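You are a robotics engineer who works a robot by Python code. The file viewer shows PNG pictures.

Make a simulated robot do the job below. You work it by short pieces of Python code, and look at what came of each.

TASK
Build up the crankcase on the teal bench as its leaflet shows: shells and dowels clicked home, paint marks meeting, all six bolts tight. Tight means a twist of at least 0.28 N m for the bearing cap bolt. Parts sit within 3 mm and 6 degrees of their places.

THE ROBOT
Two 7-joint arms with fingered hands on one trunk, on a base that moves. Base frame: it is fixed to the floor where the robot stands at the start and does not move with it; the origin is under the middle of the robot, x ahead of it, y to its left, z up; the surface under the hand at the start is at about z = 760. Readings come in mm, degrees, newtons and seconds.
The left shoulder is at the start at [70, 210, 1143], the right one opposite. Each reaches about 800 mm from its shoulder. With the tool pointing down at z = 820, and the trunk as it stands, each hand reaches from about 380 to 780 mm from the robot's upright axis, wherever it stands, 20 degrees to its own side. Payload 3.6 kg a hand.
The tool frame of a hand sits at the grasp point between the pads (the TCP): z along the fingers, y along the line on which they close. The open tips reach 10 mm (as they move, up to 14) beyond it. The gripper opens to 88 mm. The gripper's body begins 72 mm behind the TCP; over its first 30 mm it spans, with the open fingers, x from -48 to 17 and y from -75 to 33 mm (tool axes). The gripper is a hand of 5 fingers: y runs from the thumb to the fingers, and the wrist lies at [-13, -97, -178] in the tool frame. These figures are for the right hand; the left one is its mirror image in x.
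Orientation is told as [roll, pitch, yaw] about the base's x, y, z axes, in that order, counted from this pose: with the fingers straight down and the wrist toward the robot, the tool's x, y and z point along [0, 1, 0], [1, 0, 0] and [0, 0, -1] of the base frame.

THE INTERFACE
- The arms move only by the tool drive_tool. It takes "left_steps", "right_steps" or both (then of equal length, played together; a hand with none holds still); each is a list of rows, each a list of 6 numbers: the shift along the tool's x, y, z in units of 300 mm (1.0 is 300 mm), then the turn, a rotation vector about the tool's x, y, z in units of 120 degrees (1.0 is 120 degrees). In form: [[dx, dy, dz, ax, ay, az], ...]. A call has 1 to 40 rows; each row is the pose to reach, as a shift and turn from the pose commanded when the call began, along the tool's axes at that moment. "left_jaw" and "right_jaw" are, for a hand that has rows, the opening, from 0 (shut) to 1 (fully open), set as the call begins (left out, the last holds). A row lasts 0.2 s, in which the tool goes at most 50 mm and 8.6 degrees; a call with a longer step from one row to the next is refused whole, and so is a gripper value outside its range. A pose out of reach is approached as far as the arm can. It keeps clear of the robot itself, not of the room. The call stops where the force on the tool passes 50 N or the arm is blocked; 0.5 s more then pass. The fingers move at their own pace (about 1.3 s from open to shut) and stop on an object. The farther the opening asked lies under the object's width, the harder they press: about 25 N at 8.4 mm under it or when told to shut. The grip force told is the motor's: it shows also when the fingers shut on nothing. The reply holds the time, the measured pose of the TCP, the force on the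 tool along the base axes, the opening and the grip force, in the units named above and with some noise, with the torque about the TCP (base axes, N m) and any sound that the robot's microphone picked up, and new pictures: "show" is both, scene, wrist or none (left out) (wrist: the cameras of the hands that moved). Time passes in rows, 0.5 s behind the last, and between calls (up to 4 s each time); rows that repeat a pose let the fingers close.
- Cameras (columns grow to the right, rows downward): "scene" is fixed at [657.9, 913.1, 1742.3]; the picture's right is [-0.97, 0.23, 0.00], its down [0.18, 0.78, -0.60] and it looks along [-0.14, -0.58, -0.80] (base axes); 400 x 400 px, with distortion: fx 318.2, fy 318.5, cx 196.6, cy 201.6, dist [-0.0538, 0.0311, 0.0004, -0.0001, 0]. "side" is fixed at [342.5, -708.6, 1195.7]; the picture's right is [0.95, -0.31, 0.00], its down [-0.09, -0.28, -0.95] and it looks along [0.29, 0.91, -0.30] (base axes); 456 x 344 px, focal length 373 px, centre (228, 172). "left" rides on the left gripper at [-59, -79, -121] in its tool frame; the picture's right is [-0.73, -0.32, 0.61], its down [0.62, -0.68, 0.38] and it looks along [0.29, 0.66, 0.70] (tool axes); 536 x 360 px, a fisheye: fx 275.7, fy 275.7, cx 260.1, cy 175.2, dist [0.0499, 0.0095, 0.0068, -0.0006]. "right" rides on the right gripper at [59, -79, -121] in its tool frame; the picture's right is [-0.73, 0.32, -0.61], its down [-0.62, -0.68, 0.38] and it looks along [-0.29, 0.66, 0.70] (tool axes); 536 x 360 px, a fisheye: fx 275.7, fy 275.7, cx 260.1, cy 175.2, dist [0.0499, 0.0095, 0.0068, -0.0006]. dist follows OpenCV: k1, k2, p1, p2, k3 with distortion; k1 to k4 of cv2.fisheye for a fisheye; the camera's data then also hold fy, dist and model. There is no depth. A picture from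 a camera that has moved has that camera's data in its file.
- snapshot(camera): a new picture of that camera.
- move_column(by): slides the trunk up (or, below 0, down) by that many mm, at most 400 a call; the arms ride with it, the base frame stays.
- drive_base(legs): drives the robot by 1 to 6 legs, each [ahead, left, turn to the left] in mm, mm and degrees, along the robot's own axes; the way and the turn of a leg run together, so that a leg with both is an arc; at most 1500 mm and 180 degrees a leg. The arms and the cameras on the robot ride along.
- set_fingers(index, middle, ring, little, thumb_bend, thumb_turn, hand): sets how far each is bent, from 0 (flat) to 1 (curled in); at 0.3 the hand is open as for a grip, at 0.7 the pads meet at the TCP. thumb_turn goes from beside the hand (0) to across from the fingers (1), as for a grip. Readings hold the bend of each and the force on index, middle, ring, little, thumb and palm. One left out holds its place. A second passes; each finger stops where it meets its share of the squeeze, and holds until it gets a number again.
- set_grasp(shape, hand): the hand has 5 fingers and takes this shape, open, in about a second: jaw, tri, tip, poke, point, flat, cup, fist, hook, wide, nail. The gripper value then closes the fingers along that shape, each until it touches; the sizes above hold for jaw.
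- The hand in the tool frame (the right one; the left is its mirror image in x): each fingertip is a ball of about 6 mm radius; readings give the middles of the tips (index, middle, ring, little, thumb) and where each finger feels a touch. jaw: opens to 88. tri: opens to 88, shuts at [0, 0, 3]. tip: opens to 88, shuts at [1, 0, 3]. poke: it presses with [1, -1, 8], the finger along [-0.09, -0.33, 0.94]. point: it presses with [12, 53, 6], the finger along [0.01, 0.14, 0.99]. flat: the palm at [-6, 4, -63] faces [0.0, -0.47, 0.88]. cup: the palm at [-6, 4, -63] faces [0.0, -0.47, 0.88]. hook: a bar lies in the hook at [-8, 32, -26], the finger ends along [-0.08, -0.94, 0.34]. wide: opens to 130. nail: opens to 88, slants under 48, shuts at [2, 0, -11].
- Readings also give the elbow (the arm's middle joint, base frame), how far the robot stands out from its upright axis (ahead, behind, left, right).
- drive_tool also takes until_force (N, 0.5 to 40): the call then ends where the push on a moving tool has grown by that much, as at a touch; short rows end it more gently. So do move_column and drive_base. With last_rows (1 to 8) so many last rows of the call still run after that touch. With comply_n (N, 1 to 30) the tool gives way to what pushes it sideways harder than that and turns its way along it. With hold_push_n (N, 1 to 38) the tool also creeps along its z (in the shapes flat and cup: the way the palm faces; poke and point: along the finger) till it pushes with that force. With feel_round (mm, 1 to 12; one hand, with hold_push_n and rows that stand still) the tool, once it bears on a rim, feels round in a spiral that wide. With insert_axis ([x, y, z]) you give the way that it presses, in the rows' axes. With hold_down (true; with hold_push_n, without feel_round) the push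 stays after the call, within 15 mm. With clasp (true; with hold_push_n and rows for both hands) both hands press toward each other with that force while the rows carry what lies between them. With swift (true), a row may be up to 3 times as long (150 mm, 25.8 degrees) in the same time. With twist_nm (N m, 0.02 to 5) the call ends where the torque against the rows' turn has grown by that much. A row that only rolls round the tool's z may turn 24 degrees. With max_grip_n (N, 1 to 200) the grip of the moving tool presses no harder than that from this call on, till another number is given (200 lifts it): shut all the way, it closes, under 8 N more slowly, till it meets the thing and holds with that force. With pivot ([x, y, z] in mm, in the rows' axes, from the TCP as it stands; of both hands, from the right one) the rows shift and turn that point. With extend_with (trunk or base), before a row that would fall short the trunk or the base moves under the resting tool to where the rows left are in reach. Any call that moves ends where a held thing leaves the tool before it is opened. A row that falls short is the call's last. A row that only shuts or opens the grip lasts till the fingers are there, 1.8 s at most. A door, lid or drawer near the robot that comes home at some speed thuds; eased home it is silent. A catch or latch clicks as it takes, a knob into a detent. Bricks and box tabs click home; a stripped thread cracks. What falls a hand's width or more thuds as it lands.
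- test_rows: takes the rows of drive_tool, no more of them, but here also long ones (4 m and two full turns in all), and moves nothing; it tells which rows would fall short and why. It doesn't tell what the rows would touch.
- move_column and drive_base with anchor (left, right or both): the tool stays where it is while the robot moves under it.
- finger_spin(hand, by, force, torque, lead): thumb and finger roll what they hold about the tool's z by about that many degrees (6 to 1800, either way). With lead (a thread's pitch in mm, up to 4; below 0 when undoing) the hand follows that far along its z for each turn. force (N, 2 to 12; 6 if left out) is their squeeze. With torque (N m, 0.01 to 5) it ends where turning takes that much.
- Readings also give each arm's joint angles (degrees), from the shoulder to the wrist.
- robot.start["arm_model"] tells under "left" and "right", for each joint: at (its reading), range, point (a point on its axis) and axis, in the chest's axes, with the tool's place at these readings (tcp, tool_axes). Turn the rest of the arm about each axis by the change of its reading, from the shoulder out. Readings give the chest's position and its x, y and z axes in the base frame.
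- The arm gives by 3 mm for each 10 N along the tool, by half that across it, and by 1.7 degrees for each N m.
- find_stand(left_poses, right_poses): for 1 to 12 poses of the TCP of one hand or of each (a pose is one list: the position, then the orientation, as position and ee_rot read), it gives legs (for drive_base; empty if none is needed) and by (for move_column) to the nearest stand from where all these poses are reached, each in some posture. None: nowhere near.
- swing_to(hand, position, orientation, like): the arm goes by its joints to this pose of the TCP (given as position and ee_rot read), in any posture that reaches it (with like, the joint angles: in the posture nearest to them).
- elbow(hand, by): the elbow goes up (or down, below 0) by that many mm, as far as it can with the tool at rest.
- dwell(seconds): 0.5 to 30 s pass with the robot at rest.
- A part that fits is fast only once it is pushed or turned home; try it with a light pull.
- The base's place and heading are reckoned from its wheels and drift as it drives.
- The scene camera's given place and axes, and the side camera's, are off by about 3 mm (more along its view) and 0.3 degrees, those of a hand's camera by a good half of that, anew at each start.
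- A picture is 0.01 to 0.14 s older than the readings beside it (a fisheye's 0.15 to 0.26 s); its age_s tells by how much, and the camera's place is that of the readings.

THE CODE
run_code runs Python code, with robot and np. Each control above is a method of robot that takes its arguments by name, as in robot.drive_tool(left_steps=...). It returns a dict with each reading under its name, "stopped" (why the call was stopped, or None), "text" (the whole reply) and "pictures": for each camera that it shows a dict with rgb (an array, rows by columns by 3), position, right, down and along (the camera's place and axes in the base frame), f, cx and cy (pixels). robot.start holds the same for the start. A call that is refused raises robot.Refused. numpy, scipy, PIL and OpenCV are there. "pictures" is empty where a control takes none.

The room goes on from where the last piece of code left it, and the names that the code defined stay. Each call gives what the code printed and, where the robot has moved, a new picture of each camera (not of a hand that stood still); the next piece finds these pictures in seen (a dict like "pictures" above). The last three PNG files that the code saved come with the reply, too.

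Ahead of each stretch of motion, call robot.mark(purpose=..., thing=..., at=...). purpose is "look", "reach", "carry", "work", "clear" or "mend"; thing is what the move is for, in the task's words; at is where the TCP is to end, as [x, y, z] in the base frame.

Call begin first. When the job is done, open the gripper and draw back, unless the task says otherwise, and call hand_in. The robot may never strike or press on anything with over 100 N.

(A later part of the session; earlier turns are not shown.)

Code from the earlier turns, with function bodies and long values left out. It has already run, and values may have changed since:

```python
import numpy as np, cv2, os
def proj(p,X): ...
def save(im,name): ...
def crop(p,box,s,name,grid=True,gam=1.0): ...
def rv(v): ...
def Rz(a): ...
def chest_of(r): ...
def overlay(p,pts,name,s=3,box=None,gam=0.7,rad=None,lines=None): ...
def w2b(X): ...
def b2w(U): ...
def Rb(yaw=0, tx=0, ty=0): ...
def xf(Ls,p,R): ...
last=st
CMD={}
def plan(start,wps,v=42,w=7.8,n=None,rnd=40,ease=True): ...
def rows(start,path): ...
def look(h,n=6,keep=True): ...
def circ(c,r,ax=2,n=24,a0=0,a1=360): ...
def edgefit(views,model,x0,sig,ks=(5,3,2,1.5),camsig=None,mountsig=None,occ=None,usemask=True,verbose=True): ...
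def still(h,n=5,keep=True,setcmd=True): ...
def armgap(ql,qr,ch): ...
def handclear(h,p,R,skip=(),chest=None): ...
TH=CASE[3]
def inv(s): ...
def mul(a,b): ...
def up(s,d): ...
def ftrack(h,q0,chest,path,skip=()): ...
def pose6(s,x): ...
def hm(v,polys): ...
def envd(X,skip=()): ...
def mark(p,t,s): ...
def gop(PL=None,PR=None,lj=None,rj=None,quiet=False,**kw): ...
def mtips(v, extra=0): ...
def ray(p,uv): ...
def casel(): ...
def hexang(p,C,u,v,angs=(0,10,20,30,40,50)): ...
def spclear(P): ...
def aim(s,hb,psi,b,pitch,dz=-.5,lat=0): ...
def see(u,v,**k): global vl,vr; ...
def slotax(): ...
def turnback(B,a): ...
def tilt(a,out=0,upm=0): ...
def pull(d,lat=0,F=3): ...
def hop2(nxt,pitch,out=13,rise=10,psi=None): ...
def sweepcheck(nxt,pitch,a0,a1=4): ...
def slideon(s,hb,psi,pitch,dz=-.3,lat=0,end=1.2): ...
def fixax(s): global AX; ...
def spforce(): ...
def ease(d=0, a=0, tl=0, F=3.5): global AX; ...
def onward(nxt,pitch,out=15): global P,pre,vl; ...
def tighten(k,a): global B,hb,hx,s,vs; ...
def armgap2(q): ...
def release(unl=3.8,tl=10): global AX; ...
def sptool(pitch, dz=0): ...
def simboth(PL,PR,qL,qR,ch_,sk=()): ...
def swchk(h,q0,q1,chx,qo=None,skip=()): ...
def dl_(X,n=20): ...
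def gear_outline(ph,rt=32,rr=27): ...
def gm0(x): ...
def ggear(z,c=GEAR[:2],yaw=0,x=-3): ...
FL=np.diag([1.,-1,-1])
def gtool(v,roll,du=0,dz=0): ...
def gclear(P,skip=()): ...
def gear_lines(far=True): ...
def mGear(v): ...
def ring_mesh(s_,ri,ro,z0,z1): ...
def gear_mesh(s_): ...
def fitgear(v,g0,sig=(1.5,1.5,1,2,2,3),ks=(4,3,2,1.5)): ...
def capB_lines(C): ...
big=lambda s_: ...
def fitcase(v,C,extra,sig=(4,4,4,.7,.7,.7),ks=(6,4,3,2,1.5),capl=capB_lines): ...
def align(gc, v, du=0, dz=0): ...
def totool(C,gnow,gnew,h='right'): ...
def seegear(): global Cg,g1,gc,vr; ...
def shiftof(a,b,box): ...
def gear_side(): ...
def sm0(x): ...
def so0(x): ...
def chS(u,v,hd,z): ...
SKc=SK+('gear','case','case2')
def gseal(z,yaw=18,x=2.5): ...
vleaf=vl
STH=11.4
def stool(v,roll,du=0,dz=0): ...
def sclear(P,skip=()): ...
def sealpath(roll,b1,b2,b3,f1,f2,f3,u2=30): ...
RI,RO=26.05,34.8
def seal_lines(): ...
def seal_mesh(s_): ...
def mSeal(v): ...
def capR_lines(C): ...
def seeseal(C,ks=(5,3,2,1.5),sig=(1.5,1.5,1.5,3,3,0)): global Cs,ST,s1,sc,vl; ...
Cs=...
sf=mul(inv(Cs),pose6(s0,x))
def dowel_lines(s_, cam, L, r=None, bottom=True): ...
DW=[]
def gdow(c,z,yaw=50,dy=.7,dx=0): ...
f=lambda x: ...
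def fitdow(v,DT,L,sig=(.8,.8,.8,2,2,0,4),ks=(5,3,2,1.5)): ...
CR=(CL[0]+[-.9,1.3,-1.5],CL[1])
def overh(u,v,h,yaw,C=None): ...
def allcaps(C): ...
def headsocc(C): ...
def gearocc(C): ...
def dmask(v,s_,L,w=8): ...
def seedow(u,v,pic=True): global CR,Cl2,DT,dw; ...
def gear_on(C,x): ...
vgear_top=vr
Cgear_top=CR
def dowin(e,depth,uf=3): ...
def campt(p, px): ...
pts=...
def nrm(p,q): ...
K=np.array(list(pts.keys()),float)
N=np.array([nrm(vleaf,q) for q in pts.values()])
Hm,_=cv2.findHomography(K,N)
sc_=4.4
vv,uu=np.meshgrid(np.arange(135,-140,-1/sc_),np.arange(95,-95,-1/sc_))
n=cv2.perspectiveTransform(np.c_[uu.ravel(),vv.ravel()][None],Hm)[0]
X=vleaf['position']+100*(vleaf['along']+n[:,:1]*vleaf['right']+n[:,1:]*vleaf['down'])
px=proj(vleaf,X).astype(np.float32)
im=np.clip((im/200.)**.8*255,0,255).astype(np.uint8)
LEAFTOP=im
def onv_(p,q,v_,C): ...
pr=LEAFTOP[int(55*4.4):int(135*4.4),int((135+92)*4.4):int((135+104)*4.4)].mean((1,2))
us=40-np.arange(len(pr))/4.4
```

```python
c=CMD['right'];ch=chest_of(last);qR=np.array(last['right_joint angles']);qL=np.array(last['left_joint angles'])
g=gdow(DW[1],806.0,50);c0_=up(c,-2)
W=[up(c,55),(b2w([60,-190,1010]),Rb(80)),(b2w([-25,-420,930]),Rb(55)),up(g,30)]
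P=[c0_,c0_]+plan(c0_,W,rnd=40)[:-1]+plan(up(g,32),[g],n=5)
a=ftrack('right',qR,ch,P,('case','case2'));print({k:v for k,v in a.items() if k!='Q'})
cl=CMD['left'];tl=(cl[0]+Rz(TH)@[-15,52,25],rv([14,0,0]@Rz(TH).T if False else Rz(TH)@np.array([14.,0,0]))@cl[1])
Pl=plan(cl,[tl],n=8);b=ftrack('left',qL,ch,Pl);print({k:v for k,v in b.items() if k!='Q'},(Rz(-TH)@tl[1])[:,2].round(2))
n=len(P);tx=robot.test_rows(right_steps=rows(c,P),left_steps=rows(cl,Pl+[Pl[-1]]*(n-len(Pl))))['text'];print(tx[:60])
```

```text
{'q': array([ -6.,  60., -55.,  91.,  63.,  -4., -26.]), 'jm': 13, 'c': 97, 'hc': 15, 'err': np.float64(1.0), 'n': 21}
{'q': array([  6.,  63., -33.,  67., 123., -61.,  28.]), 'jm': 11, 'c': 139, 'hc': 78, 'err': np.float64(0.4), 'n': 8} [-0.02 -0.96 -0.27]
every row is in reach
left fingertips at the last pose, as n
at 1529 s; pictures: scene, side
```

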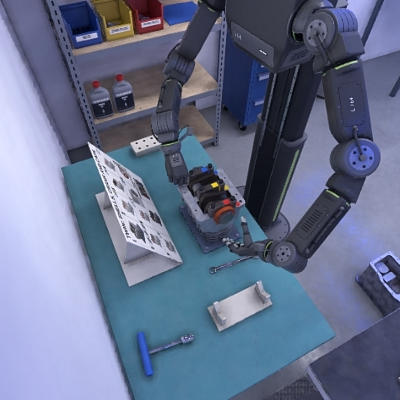

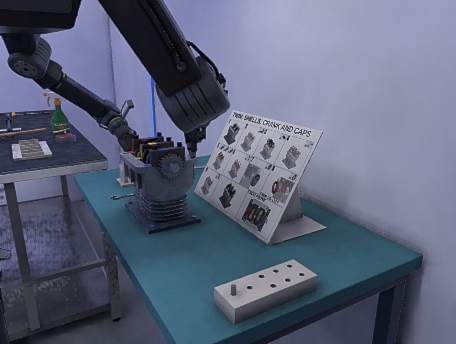

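```python
g=gdow(DW[1],805.8,75)
W=[up(c,55),(b2w([60,-190,1010]),Rb(84)),(b2w([-25,-420,930]),Rb(77)),up(g,30)]
P=[c0_,c0_]+plan(c0_,W,rnd=40)[:-1]+plan(up(g,32),[g],n=5)
a=ftrack('right',qR,ch,P,('case','case2'));print({k:v for k,v in a.items() if k!='Q'});assert a['jm']>8 and a['q'][5]<-15
mark('reach','dowel',g)
r=gop(PL=Pl,PR=P,rj=.27,lj=.35,max_grip_n=200)
vr=still('right',8);mtips(vr);DR=5
f=lambda x:(b2w(x[:3]),FL)
x,_,_=edgefit([vr],lambda x:dowel_lines(f(x),vr['position'],x[2]-793,x[3]),np.r_[DW[1][:2],810.5,5.05],[2,2,.7,.1],ks=(5,3,2,1.5))
tt=mul(inv(vr['tool']),f(x))[0];print('top in tool',tt.round(2),last['right_fingertips'])
save(overlay(vr,None,None,8,(200,180,310,280),gam=.6,lines=dowel_lines(f(x),vr['position'],x[2]-793,x[3])),'a.png')
```

```text
{'q': array([-10.,  54., -39.,  85., 100., -31., -89.]), 'jm': 13, 'c': 97, 'hc': 15, 'err': np.float64(0.7), 'n': 21}
t 1534.3 stopped: None
left pos [398.9 495.  956.9] bench [-18.1 209.1 956.9] rot [-60.4, 56.5, 36.3] F [0.1, -0.4, 0.1] T [0.0, -0.03, 0.0] w 30.0 gf 0.1 ff [0.0, 0.0, 0.0, 0.0, 0.0, 0.0] 
   q [5.4, 62.9, -32.7, 67.9, 123.1, -60.7, 28.0] clear 97.0 post2
right pos [ 521.2 -172.8  806.6] bench [ -41.9 -469.4  806.6] rot [0.1, -0.1, 87.3] F [-0.9, -0.9, 0.0] T [-0.01, 0.0, -0.02] w 24.4 gf 0.1 ff [0.0, 0.0, 0.1, 0.0, 0.0, 0.1] 
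   q [-7.5, 55.5, -43.3, 84.3, 104.3, -28.4, -91.2] clear 36.0 block
   left joints allow a turn about the tool's z of : [50.0, -40.0]
   right joints allow a turn about the tool's z of : [20.0, -210.0]
fit [ -38.43 -469.53  810.39    5.04] sd [0.22 0.19 0.4  0.08] [(50, 0.25)]
top in tool [-2.1   0.85 -4.39] [[0.9, 18.3, 3.0], [-7.5, -3.7, -40.2], [-21.3, -5.3, -46.8], [-29.6, -7.1, -52.4], [-0.2, -19.3, 2.3]]
at 1535 s; pictures: scene, right, left, side, a.png
```

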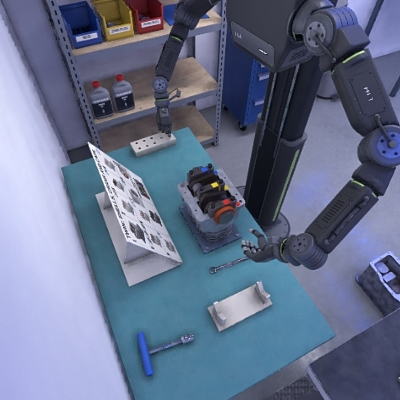

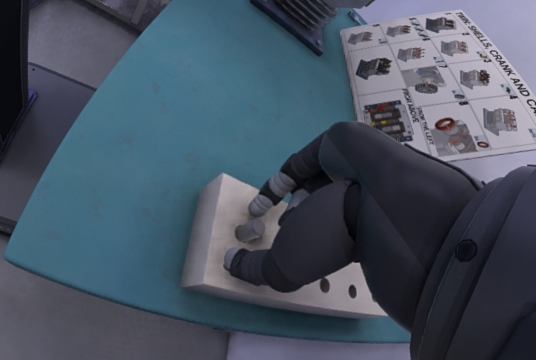

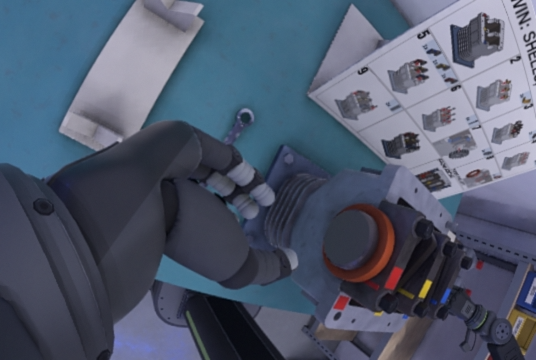

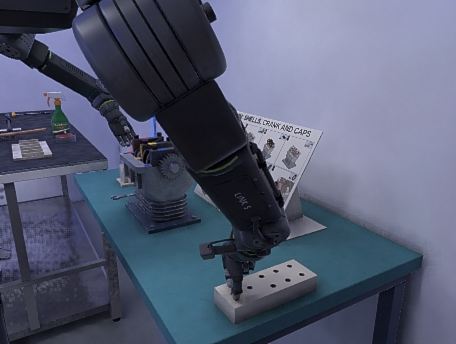

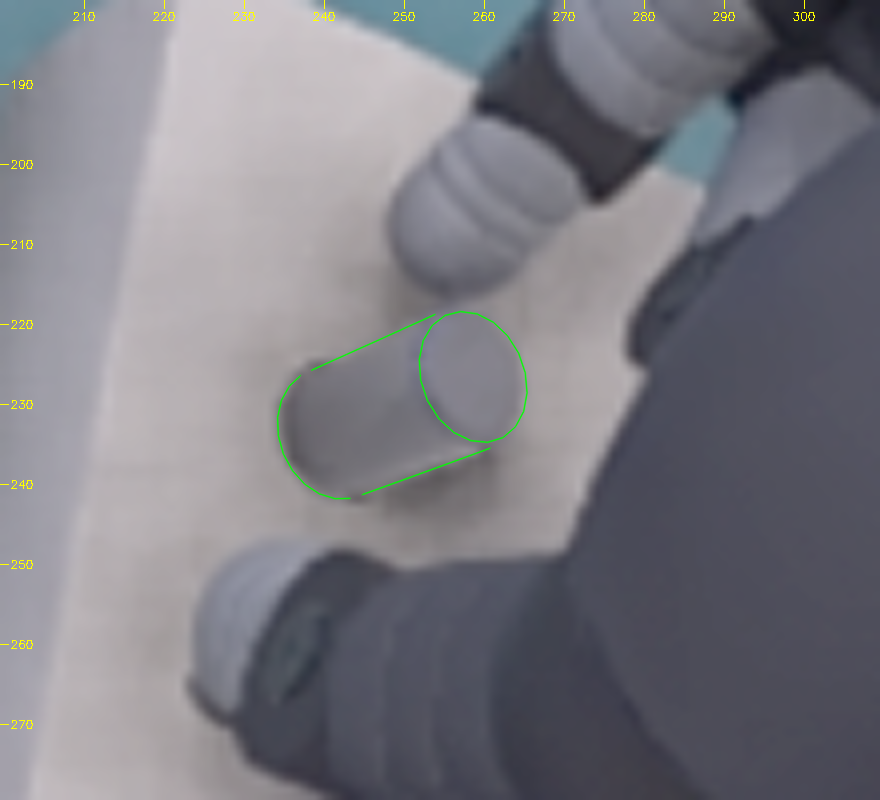

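```python
c=CMD['right'];g=(c[0]+c[1]@[tt[0]-.5,tt[1]+1.2,-2.7],c[1])
r=gop(PR=[g]*4,rj=0,max_grip_n=10);ff=r['right_finger forces'];print(r['right_fingertips'])
assert ff[0]>4 and ff[4]>4
vr=still('right',6,setcmd=False);mtips(vr,-1);cv2.circle(vr['mask'],(251,225),8,0,-1)
DT=(np.array([.7,-.3,-1.4]),np.eye(3));s0=mul(vr['tool'],DT)
x,_,_=edgefit([vr],lambda x:dowel_lines(pose6(s0,x),vr['position'],17.4),np.zeros(6),[.8,.8,.8,1.5,1.5,0],ks=(4,3,2,1.5));DT=mul(inv(vr['tool']),pose6(s0,x));print(DT[0].round(2),DT[1][:,2].round(3))
DT1,DL1=DT,24.;DL=24.
ch=chest_of(last);qR=np.array(last['right_joint angles'])
for yaw in (85,95):
    hv=overh(-71,70,5,yaw);W=[up(g,90),(b2w([-70,-300,1000]),Rb(80)),(b2w([-105,-60,1020]),Rb(88)),(b2w([-85,62,1005]),Rb(yaw)),hv]
    Pg=plan(up(g,24),W,rnd=35);a=ftrack('right',qR,ch,Pg,('case','case2'));print(yaw,{k:v for k,v in a.items() if k!='Q'},round(min(armgap(np.array(last['left_joint angles']),q,ch) for q in a['Q'])))
    b=ftrack('right',a['Q'][-1],ch,plan(hv,[up(hv,-18)]),SKc);print('   ',b['q'],b['jm'],b['c'],handclear('right',*up(hv,-18),('case','case2'),ch))
    print(robot.test_rows(right_steps=rows(g,Pg))['text'][:200])
```

```text
t 1536.1 stopped: None
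right pos [ 524.6 -171.6  808.2] bench [ -38.3 -469.   808.2] rot [0.1, -0.1, 87.3] F [0.1, -0.6, 0.4] T [-0.01, 0.02, 0.01] w 5.9 gf 10.2 ff [7.4, 0.0, 0.0, 0.0, 7.4, 0.0] 
   q [-6.9, 55.7, -43.6, 84.7, 103.6, -28.5, -90.0] clear 38.0 block
   left_mean force : [-0.06, 0.04, 0.32]
   right_mean force : [-0.1, -0.03, -0.01]
   right_touch : [[1.4, 5.3, 3.4], None, None, None, [1.0, -4.4, 1.8]]
   right joints allow a turn about the tool's z of : [20.0, -210.0]
[[0.7, 8.6, 3.2], [-6.5, -2.9, -42.9], [-20.9, -5.1, -47.0], [-30.0, -7.0, -54.4], [0.1, -8.0, 2.4]]
fit [-0.09  0.06 -0.1   0.24 -0.54  0.  ] sd [0.35 0.46 0.63 1.25 1.06 0.  ] [(31, 0.33)]
[ 0.61 -0.24 -1.5 ] [-0.009 -0.004  1.   ]
85 {'q': array([ 21., -13., -66.,  78.,  21., -62., -11.]), 'jm': 4, 'c': 40, 'hc': 8, 'err': np.float64(0.3), 'n': 18} 119
    [ 20. -13. -66.  75.  21. -58. -13.] 10 39 (np.float64(2.5289281218546478), 'heads')
every row is in reach
right fingertips at the last pose, as now bent (base frame): [[373.0, 359.0, 957.0], [382.0, 349.0, 1006.0], [397.0, 347.0, 1011.0], [406.0, 348.0, 1017.0], [376.0, 343.0, 958.0]
95 {'q': array([ 24., -13., -66.,  75.,  31., -62., -23.]), 'jm': 4, 'c': 40, 'hc': 12, 'err': np.float64(0.3), 'n': 18} 114
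    [ 24. -13. -66.  72.  31. -59. -25.] 10 39 (np.float64(6.580182299677247), 'heads')
every row is in reach
right fingertips at the last pose, as now bent (base frame): [[371.0, 359.0, 957.0], [383.0, 350.0, 1006.0], [397.0, 351.0, 1011.0], [406.0, 353.0, 1017.0], [377.0, 343.0, 958.0]
at 1537 s; pictures: scene, right, side
```

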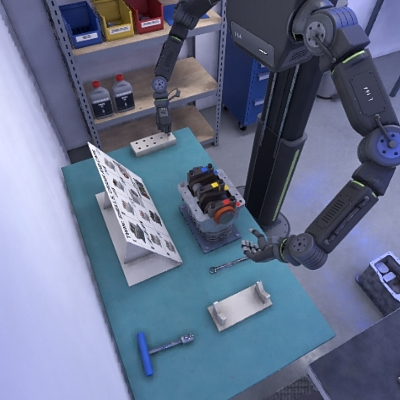

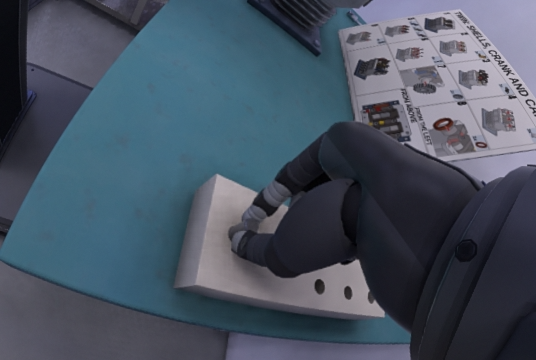

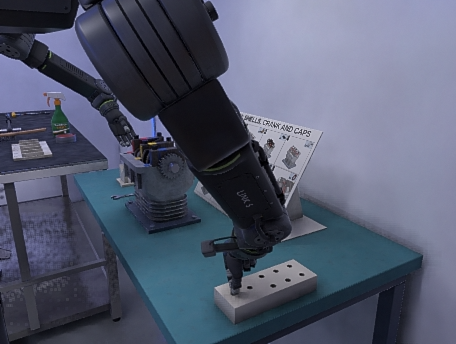

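```python
hv=overh(-71,70,5,95);W=[up(g,90),(b2w([-60,-300,985]),Rb(80)),(b2w([-108,-90,995]),Rb(88)),(b2w([-92,60,992]),Rb(95)),up(hv,12),hv]
Pg=[up(g,5),up(g,13),up(g,26)]+plan(up(g,26),W,rnd=30,ease=True);a=ftrack('right',qR,ch,Pg,('case','case2'));print({k:v for k,v in a.items() if k!='Q'})
tips=np.array([t_[0]+t_[1]@[0,0,23] for t_ in Pg]);D=envd(tips[3:-2]);print({k:round(v.min()) for k,v in D.items() if v.min()<40})
tx=robot.test_rows(right_steps=rows(g,Pg))['text'];assert tx.startswith('every') and a['hc']>8,tx
mark('carry','dowel',hv);r=gop(PR=Pg)
vr=still('right',8);vl=still('left',8)
def hole_lines(C,u,v): return xf([circ([u,v,4],5.1,2,24)],*C)
hm(vl,[[(0,100),(200,112),(245,150),(280,195),(262,225),(300,250),(300,285),(215,300),(150,360),(0,360)]])
Cs=fitcase(vl,(Cs[0],Rz(TH+.2)),[ring_mesh(mul(Cs,sf),0,RO+1,-11,STH),headsocc(Cs)],ks=(5,3,2,1.5),sig=(3,3,3,.5,.5,.5),capl=capR_lines)
e=seedow(-71,70)
```

```text
{'q': array([ 24., -13., -66.,  75.,  31., -62., -23.]), 'jm': 8, 'c': 40, 'hc': 12, 'err': np.float64(0.6), 'n': 21}
{'case': 32, 'block': 36, 'crk': 39}
t 1541.9 stopped: None
right pos [374.3 351.3 960.1] bench [-73.   74.  960.1] rot [0.0, -0.1, 107.4] F [-0.7, 0.7, -0.5] T [0.0, 0.0, -0.01] w 5.8 gf 9.8 ff [8.9, 0.0, 0.1, 0.1, 8.9, 0.0] 
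   q [40.9, -8.6, -86.6, 75.8, 43.5, -50.9, -5.3] clear 13.0 heads
   right_touch : [[1.3, 5.9, 3.6], None, None, None, [0.8, -3.8, 3.1]]
   right joints allow a turn about the tool's z of : [30.0, -30.0]
fit [ 0.48 -0.85 -1.17  0.67 -0.48  0.22] sd [0.23 0.58 0.48 0.31 0.18 0.19] [(141, 0.26)]
fit [-0.78 -0.13  1.17  0.1  -0.1   0.39] sd [0.39 0.34 0.66 0.41 0.4  0.21] [(65, 0.26)]
fit [ 0.2  -0.13  0.14  1.11  0.48  0.    0.  ] sd [0.27 0.34 0.41 1.14 1.02 0.   0.  ] [(29, 0.41)]
top [-70.73  71.02  30.04] tip [0.28 0.43 2.05] axis [ 0.    -0.024 -1.   ]
at 1542 s; pictures: scene, right, side, a.png
```

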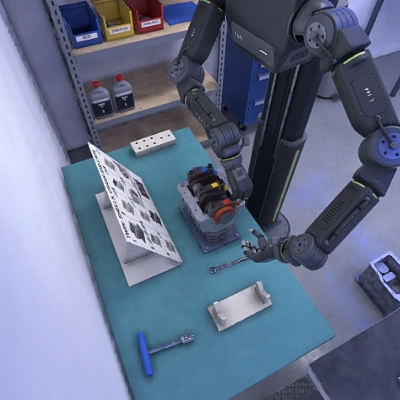

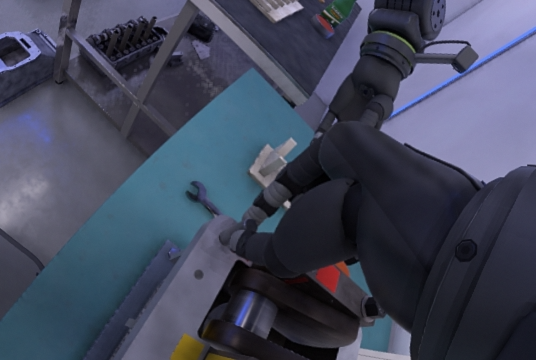

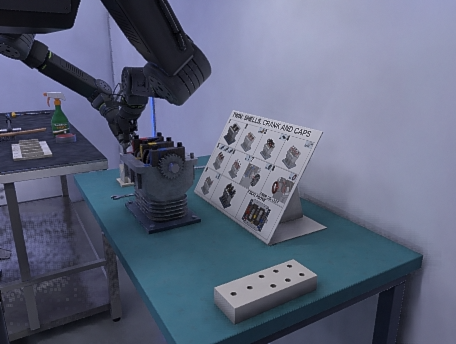

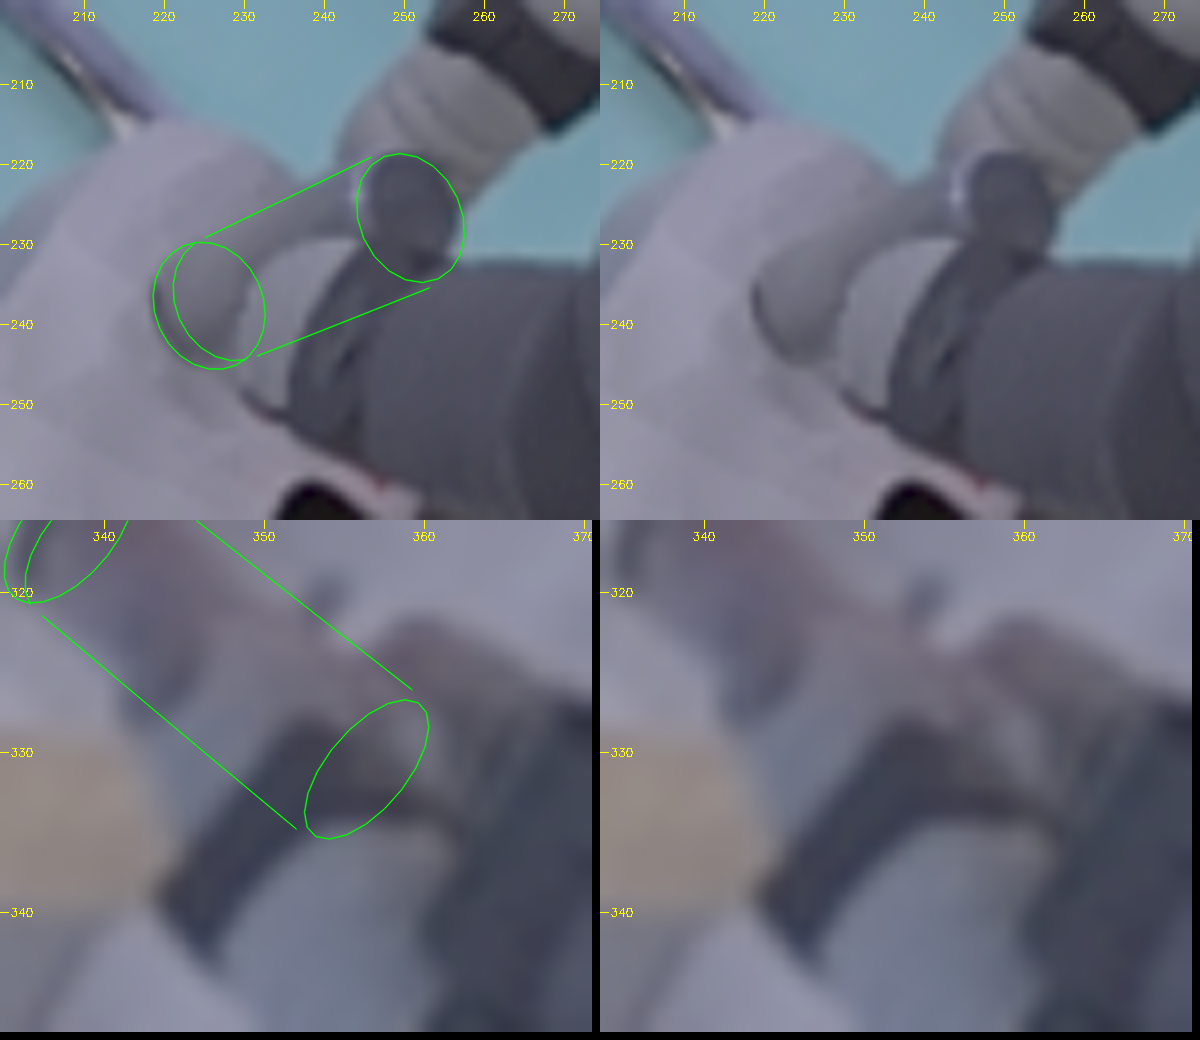

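```python
crop(vl,(300,240,480,360),7,'a.png',gam=.55)
sd=look('side',8);crop(sd,(95,85,185,175),10,'b.png',gam=.55);print(last['right_fingertips'])
```

```text
[[0.7, 8.6, 3.2], [-7.5, -2.4, -49.3], [-20.4, -3.9, -55.0], [-31.2, -5.5, -58.7], [0.8, -7.6, 2.2]]
at 1542 s; pictures: a.png, b.png
```

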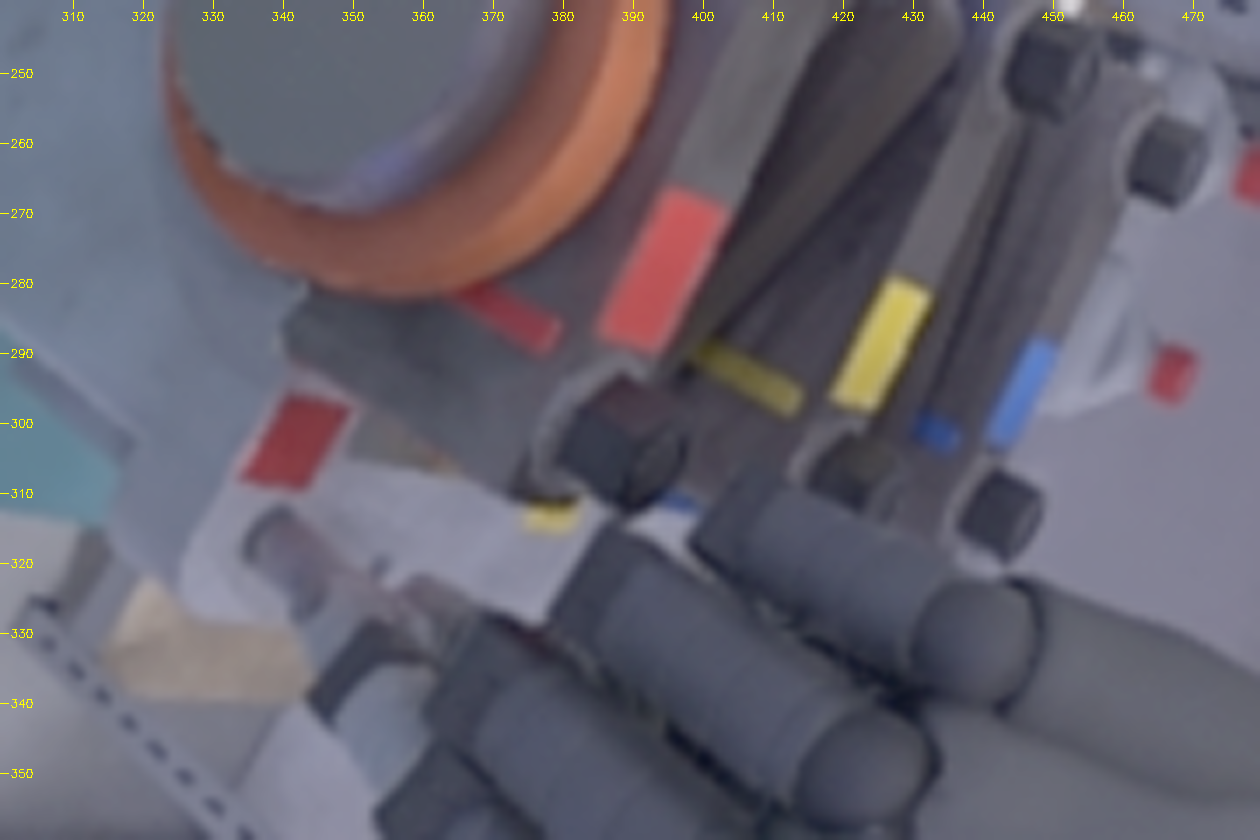

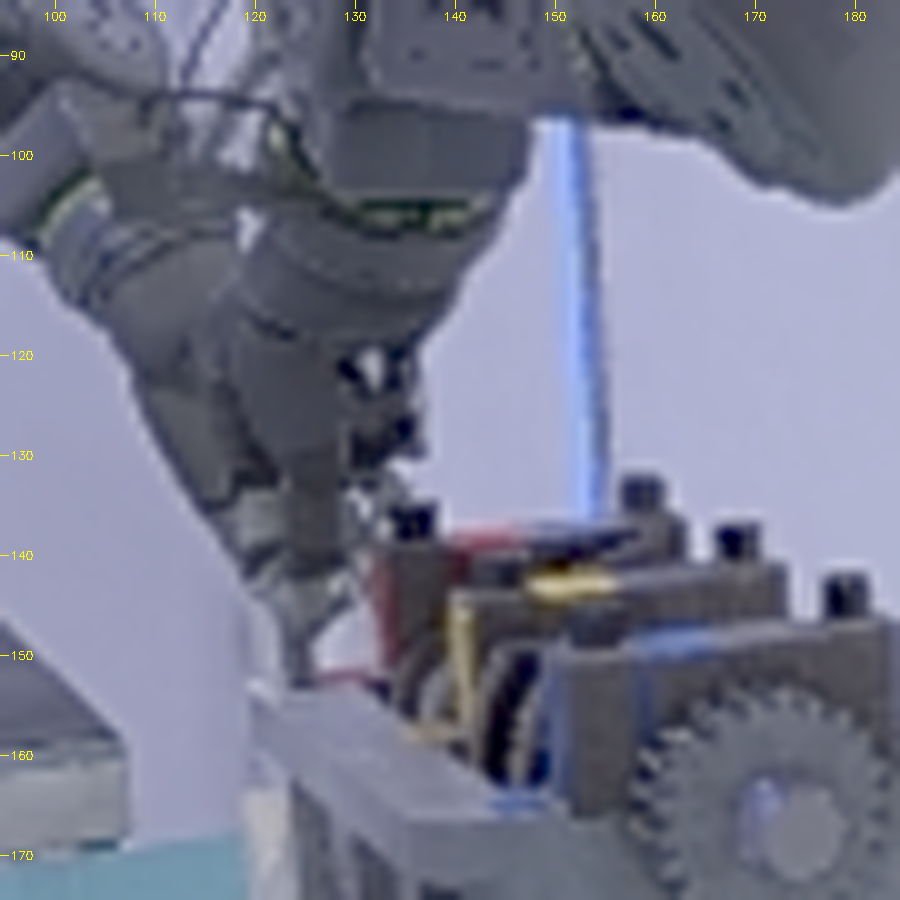

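```python
c=CMD['right'];P=[(c[0]+CR[1]@[0,-.1,-z],c[1]) for z in (1.2,2.6,4.2,6,8)]
z0=c[0][2]-2;mark('work','dowel',up(c,-14));r=gop(PR=P,until_force=3.5);print('depth',round(z0-r['right_position'][2],1))
vr=still('right',8);vl=still('left',6);print(last['right_mean force']);e2=seedow(-71,70)
```

```text
t 1543.9 stopped: None
right pos [375.  350.7 954.2] bench [-72.4  73.2 954.2] rot [0.0, -0.2, 107.4] F [0.6, 0.1, 1.6] T [0.0, -0.04, -0.02] w 5.9 gf 10.4 ff [9.8, 0.0, 0.0, 0.0, 9.0, 0.0] 
   q [40.4, -8.6, -86.8, 74.8, 43.5, -49.9, -6.1] clear 9.0 heads
   right_touch : [[1.0, 6.5, 3.1], None, None, None, [0.6, -3.5, 1.6]]
   right joints allow a turn about the tool's z of : [20.0, -30.0]
depth 4.0
[-0.11, 1.14, 2.84]
fit [-0.09  0.11 -0.39  0.05  0.    0.38] sd [0.41 0.35 0.68 0.42 0.4  0.21] [(60, 0.24)]
fit [-0.2   0.53 -0.36 -1.44 -0.38  0.    0.  ] sd [0.29 0.35 0.43 1.19 1.06 0.   0.  ] [(33, 0.87)]
top [-70.29  71.33  23.54] tip [ 0.87  1.42 -4.46] axis [ 0.007  0.004 -1.   ]
at 1544 s; pictures: scene, right, side, a.png
```

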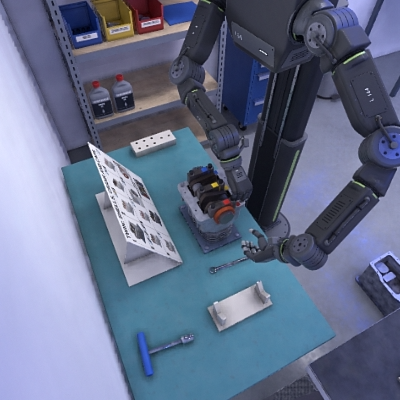

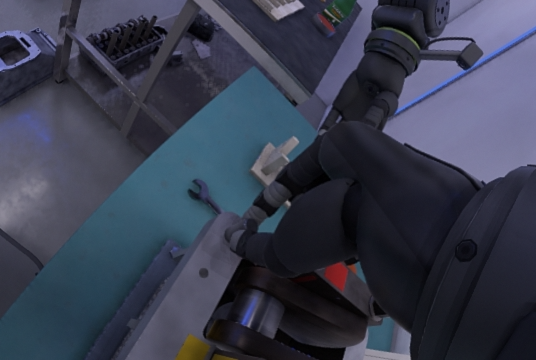

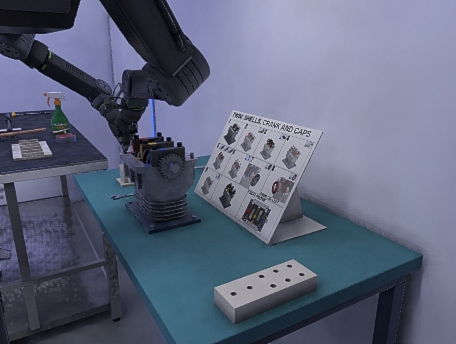

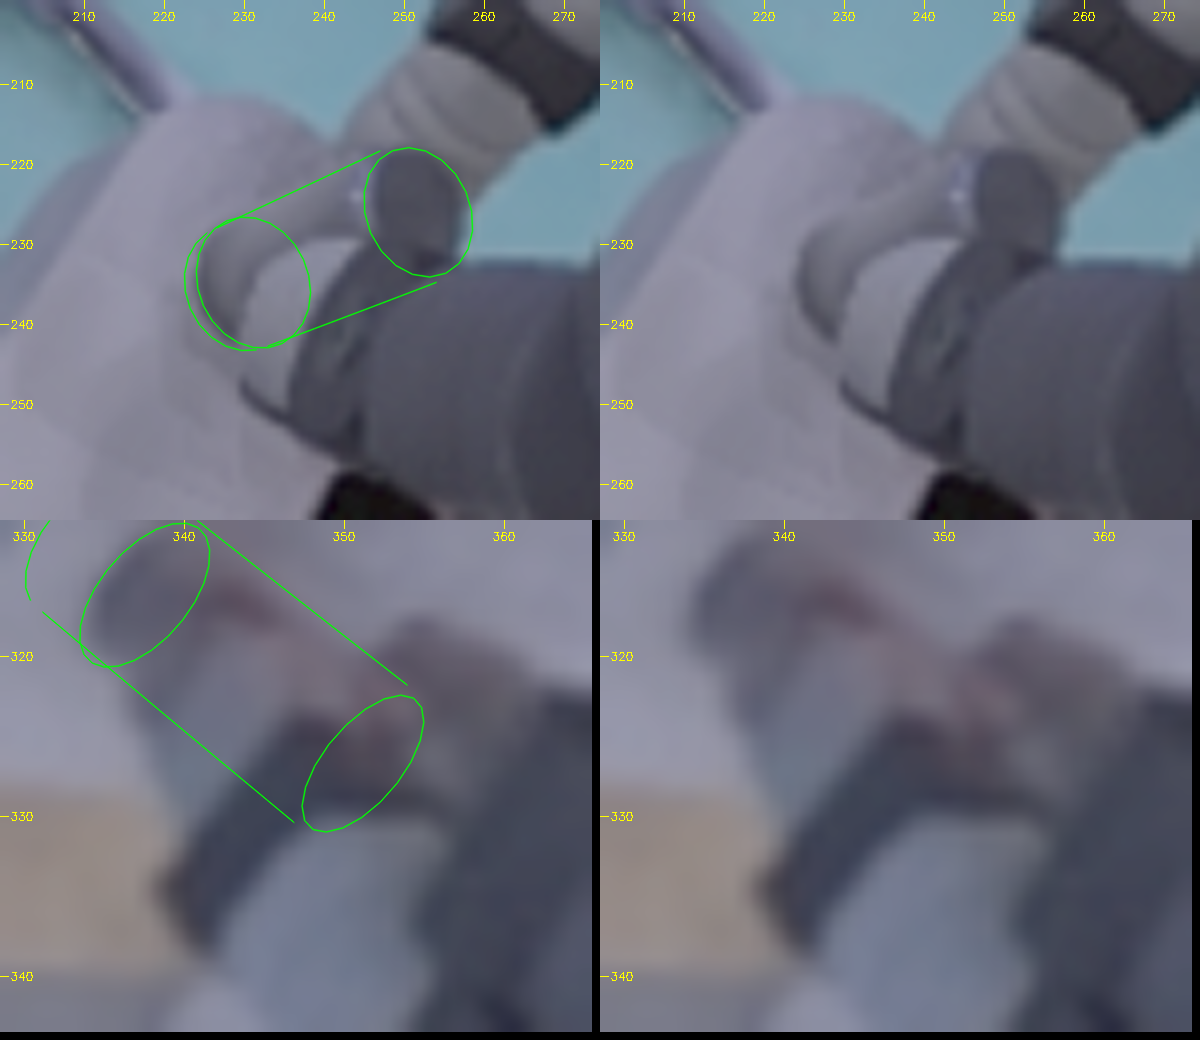

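```python
c=CMD['right'];P=[(c[0]+CR[1]@[-.2,-.2,-z],c[1]) for z in (1,2.5,4,5.5,7,8.5,9.7,10.6)]
mark('work','dowel',P[-1]);r=gop(PR=P,until_force=12,max_grip_n=17,rj=0);print('depth',round(z0-r['right_position'][2],1),r.get('heard'))
```

```text
t 1546.7 stopped: stopped in row 8 (right hand): the force on the tool changed by as much as was asked; the commanded pose now lies on the row's line, as far along as the tool got
right pos [375.3 351.1 949.7] bench [-72.   73.6 949.7] rot [-0.4, -0.4, 107.4] F [0.1, 1.8, 2.8] T [0.04, -0.03, 0.04] w 5.8 gf 17.1 ff [16.5, 0.0, 1.8, 0.2, 15.9, 0.1] 
   q [40.1, -8.7, -86.9, 74.1, 43.1, -49.1, -6.4] clear 9.0 heads
   right_touch : [[0.8, 5.5, 2.6], None, [-27.3, -1.0, -37.9], None, [1.9, -3.7, 1.3]]
   right joints allow a turn about the tool's z of : [20.0, -30.0]
   stopped in row 8 (right hand) : the force on the tool changed by as much as was asked; the commanded pose now lies on the row's line, as far along as the tool got
depth 8.5 None
at 1547 s; pictures: scene, right, side
```

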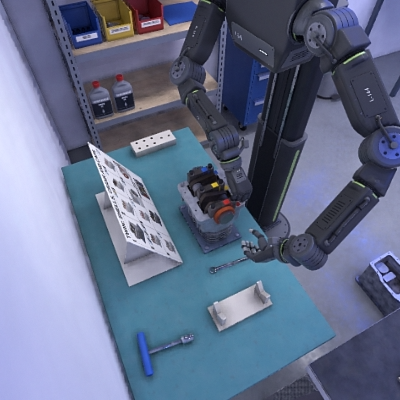

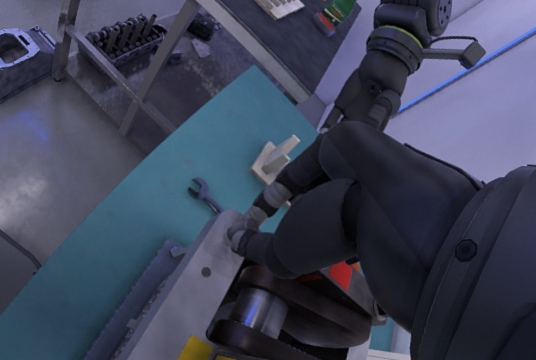

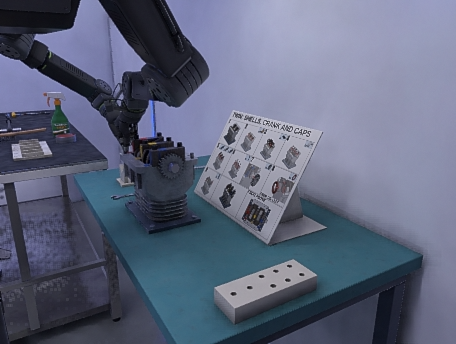

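```python
c=CMD['right'];pv=c[0]+c[1]@[.7,0,2.8]
def lean(a,dz): R=c[1]@rv([0,-a,0]);return (pv+[0,0,-dz]-R@[.7,0,2.8],R)
P=[lean(5.5,0),lean(11,0)]+[lean(11,z) for z in (1.3,2.6,3.9,5.2,6.4,7.4)]
print(w2b(P[1][0]-100*P[1][1][:,2]).round(),ftrack('right',last['right_joint angles'],chest_of(last),P,SKc)['jm'],robot.test_rows(right_steps=rows(c,P))['text'][:30])
mark('work','dowel',P[-1]);r=gop(PR=P,until_force=12);print('depth',round(z0-r['right_position'][2],1),r.get('heard'))
```

```text
[ -92.   71. 1048.] 15 every row is in reach
right fi
t 1548.7 stopped: None
right pos [374.8 350.7 945.7] bench [-72.6  73.3 945.7] rot [-10.9, 0.1, 107.4] F [3.1, 0.6, 12.5] T [0.03, -0.02, -0.01] w 5.9 gf 17.0 ff [16.2, 0.0, 0.1, 0.0, 16.5, 0.0] 
   q [38.3, -8.5, -90.0, 78.0, 27.0, -50.2, 0.6] clear 11.0 heads
   right_touch : [[2.8, 5.6, 3.6], None, None, None, [0.5, -3.8, 2.1]]
   right joints allow a turn about the tool's z of : [20.0, -40.0]
depth 12.5 None
at 1549 s; pictures: scene, right, side
```

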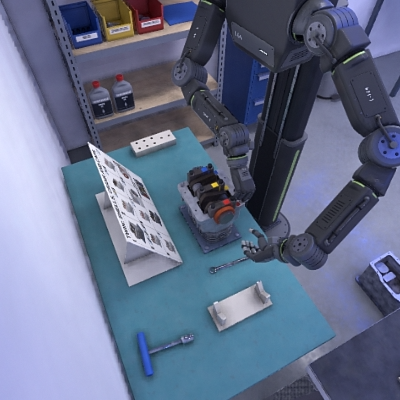

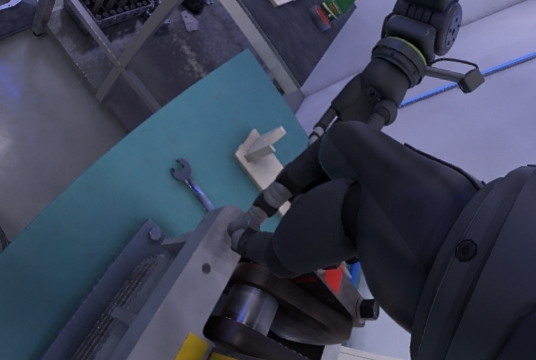

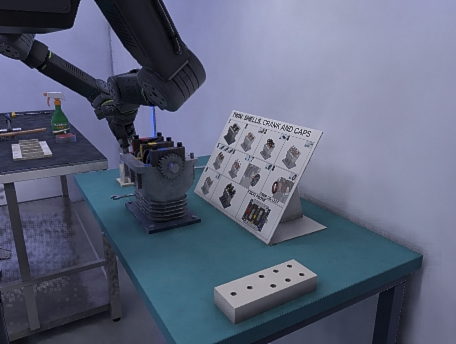

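```python
vr=still('right',8,setcmd=False);print(last.get('heard'),last['right_mean force'],last['right_touch'],last['right_finger forces']);vl=still('left',8)
def dowh(u,v,h0=13,pic=True):
    global CR
    mtips(vr,-1);m0=vr['mask'].copy();s_=mul(CR,(np.array([u,v,4+h0]),FL));vr['mask']=dmask(vr,s_,h0)
    CR=fitcase(vr,(CR[0],Rz(TH+.4)),[headsocc(CR),gearocc(CR)],sig=(3,3,3,.5,.5,.5),ks=(5,3,2,1.5),capl=allcaps)
    bx=(210,200,275,260);Ls=lambda h:xf([circ([u,v,4+h],4.7,2,24)],*CR)
    save(np.hstack([overlay(vr,None,None,10,bx,gam=.55,lines=Ls(12)+hole_lines(CR,u,v)),crop(vr,bx,10,None,gam=.55)]),'a.png')
dowh(-71,70)
crop(vl,(320,295,380,345),14,'b.png',gam=.55);
```

```text
None [3.17, 1.01, 12.25] [[1.4, 5.9, 2.8], None, None, None, [0.8, -4.4, 2.2]] [16.4, 0.0, 0.0, 0.1, 16.4, 0.1]
fit [ 0.16 -0.21  0.26 -0.05 -0.03  0.21] sd [0.54 0.4  0.62 0.39 0.36 0.25] [(58, 0.34)]
at 1549 s; pictures: scene, side, a.png, b.png
```

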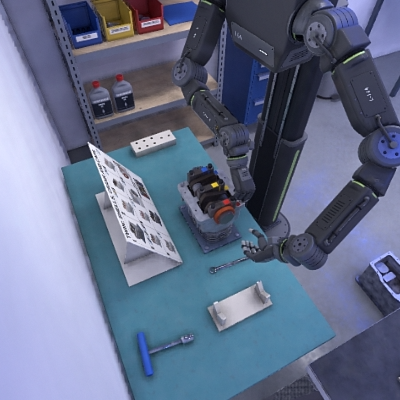

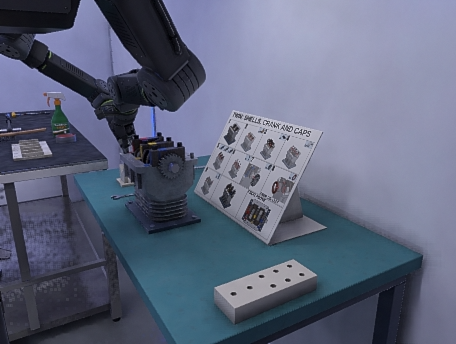

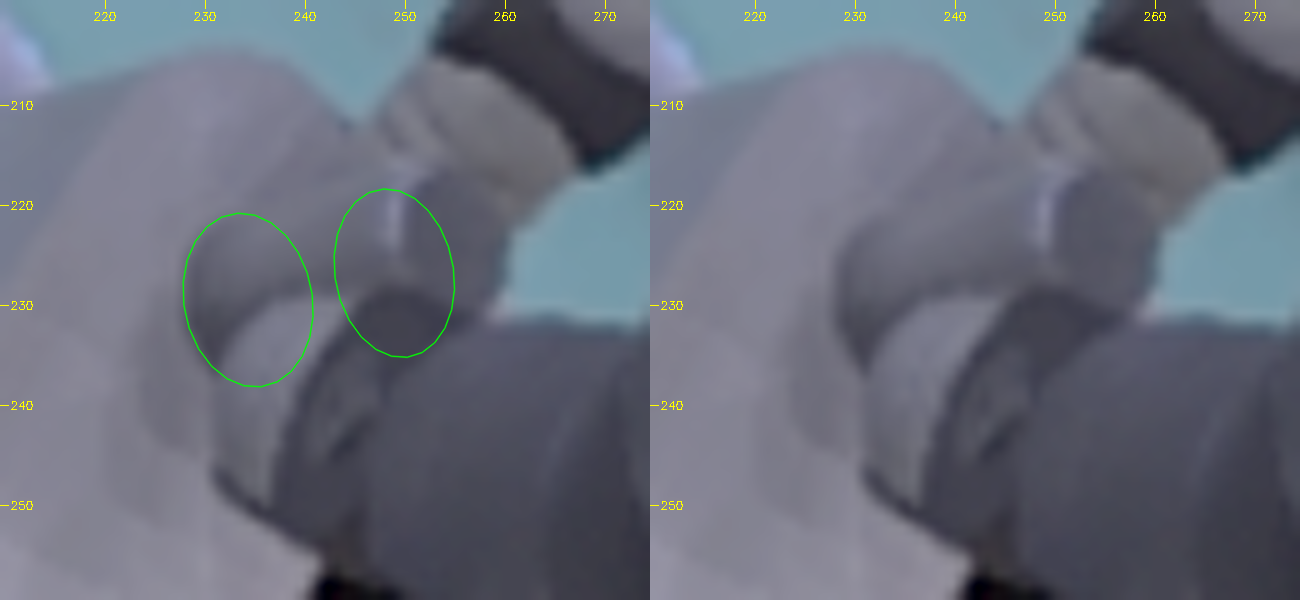

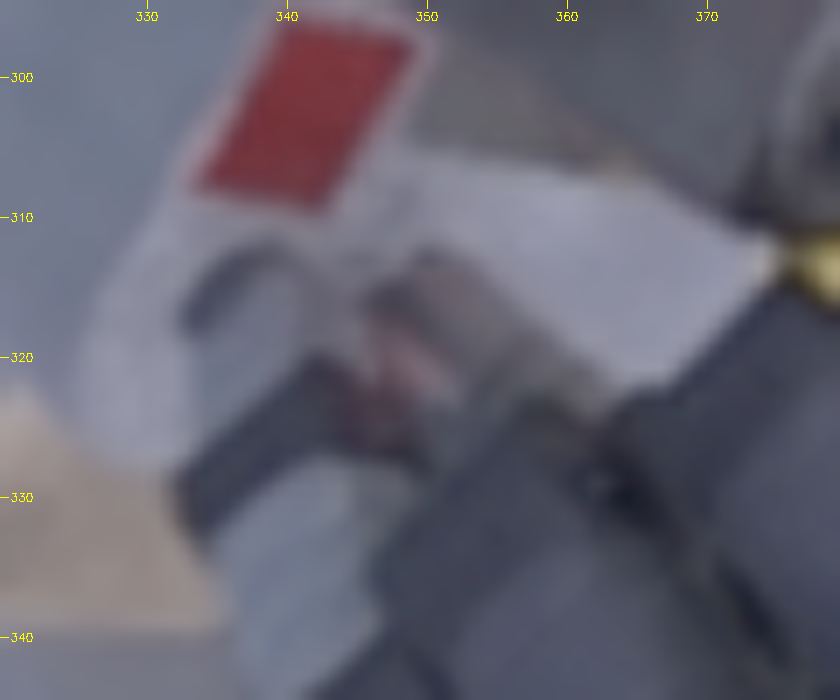

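```python
c=CMD['right'];mark('mend','dowel',up(c,8.7))
gop(PR=[up(c,4.5)],quiet=True)
r=gop(PR=[up(c,5.5),up(c,8.7),up(c,8.7)],rj=.2)
vr=still('right',8);vl=still('left',6);dowh(-71,70,16)
mtips(vr);s0=mul(CR,(np.array([-71,70,4+16.4]),FL))
def dm(x):
    R=s0[1]@rv([x[3],x[4],0]);b=s0[0]+s0[1]@[x[0],x[1],16.4];return (b-R[:,2]*(16.4+x[2]),R),16.4+x[2]
x,_,_=edgefit([vr],lambda x:dowel_lines(dm(x)[0],vr['position'],dm(x)[1]),np.zeros(5),[.7,.7,2,1,1],ks=(4,3,2,1.5))
sD,hD=dm(x);tt=mul(inv(vr['tool']),sD)[0];g4=vr['tool'][1].T@(sD[0]+4*sD[1][:,2]-vr['tool'][0]);print('stands',round(hD,1),'top in tool',tt.round(2),'grip point',g4.round(2),last['right_fingertips'])
save(overlay(vr,None,None,10,(210,200,285,265),gam=.55,lines=dowel_lines(sD,vr['position'],hD)),'b.png')
```

```text
t 1550.9 stopped: None
right pos [374.  350.  949.4] bench [-73.5  72.8 949.4] rot [-10.9, 0.1, 107.5] F [-0.2, 0.1, 0.7] T [-0.04, 0.01, -0.02] w 17.0 gf 0.1 ff [0.1, 0.1, 0.1, 0.1, 0.1, 0.1] 
   q [38.3, -8.2, -89.9, 79.0, 26.9, -51.1, 0.9] clear 11.0 heads
   right joints allow a turn about the tool's z of : [20.0, -40.0]
fit [-0.77  0.55  0.27  0.02  0.08  0.26] sd [0.57 0.45 0.67 0.39 0.35 0.28] [(53, 0.23)]
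fit [-0.29  0.14  0.03 -0.35  0.2 ] sd [0.22 0.26 0.45 0.92 0.9 ] [(43, 0.31)]
stands 16.4 top in tool [ 1.1  -0.8  -2.56] grip point [ 1.85 -0.82  1.37] [[-0.2, 14.9, 3.9], [-7.4, -3.3, -41.4], [-20.7, -6.8, -47.3], [-30.4, -7.6, -52.8], [0.8, -15.2, 1.6]]
at 1551 s; pictures: scene, right, side, a.png, b.png
```

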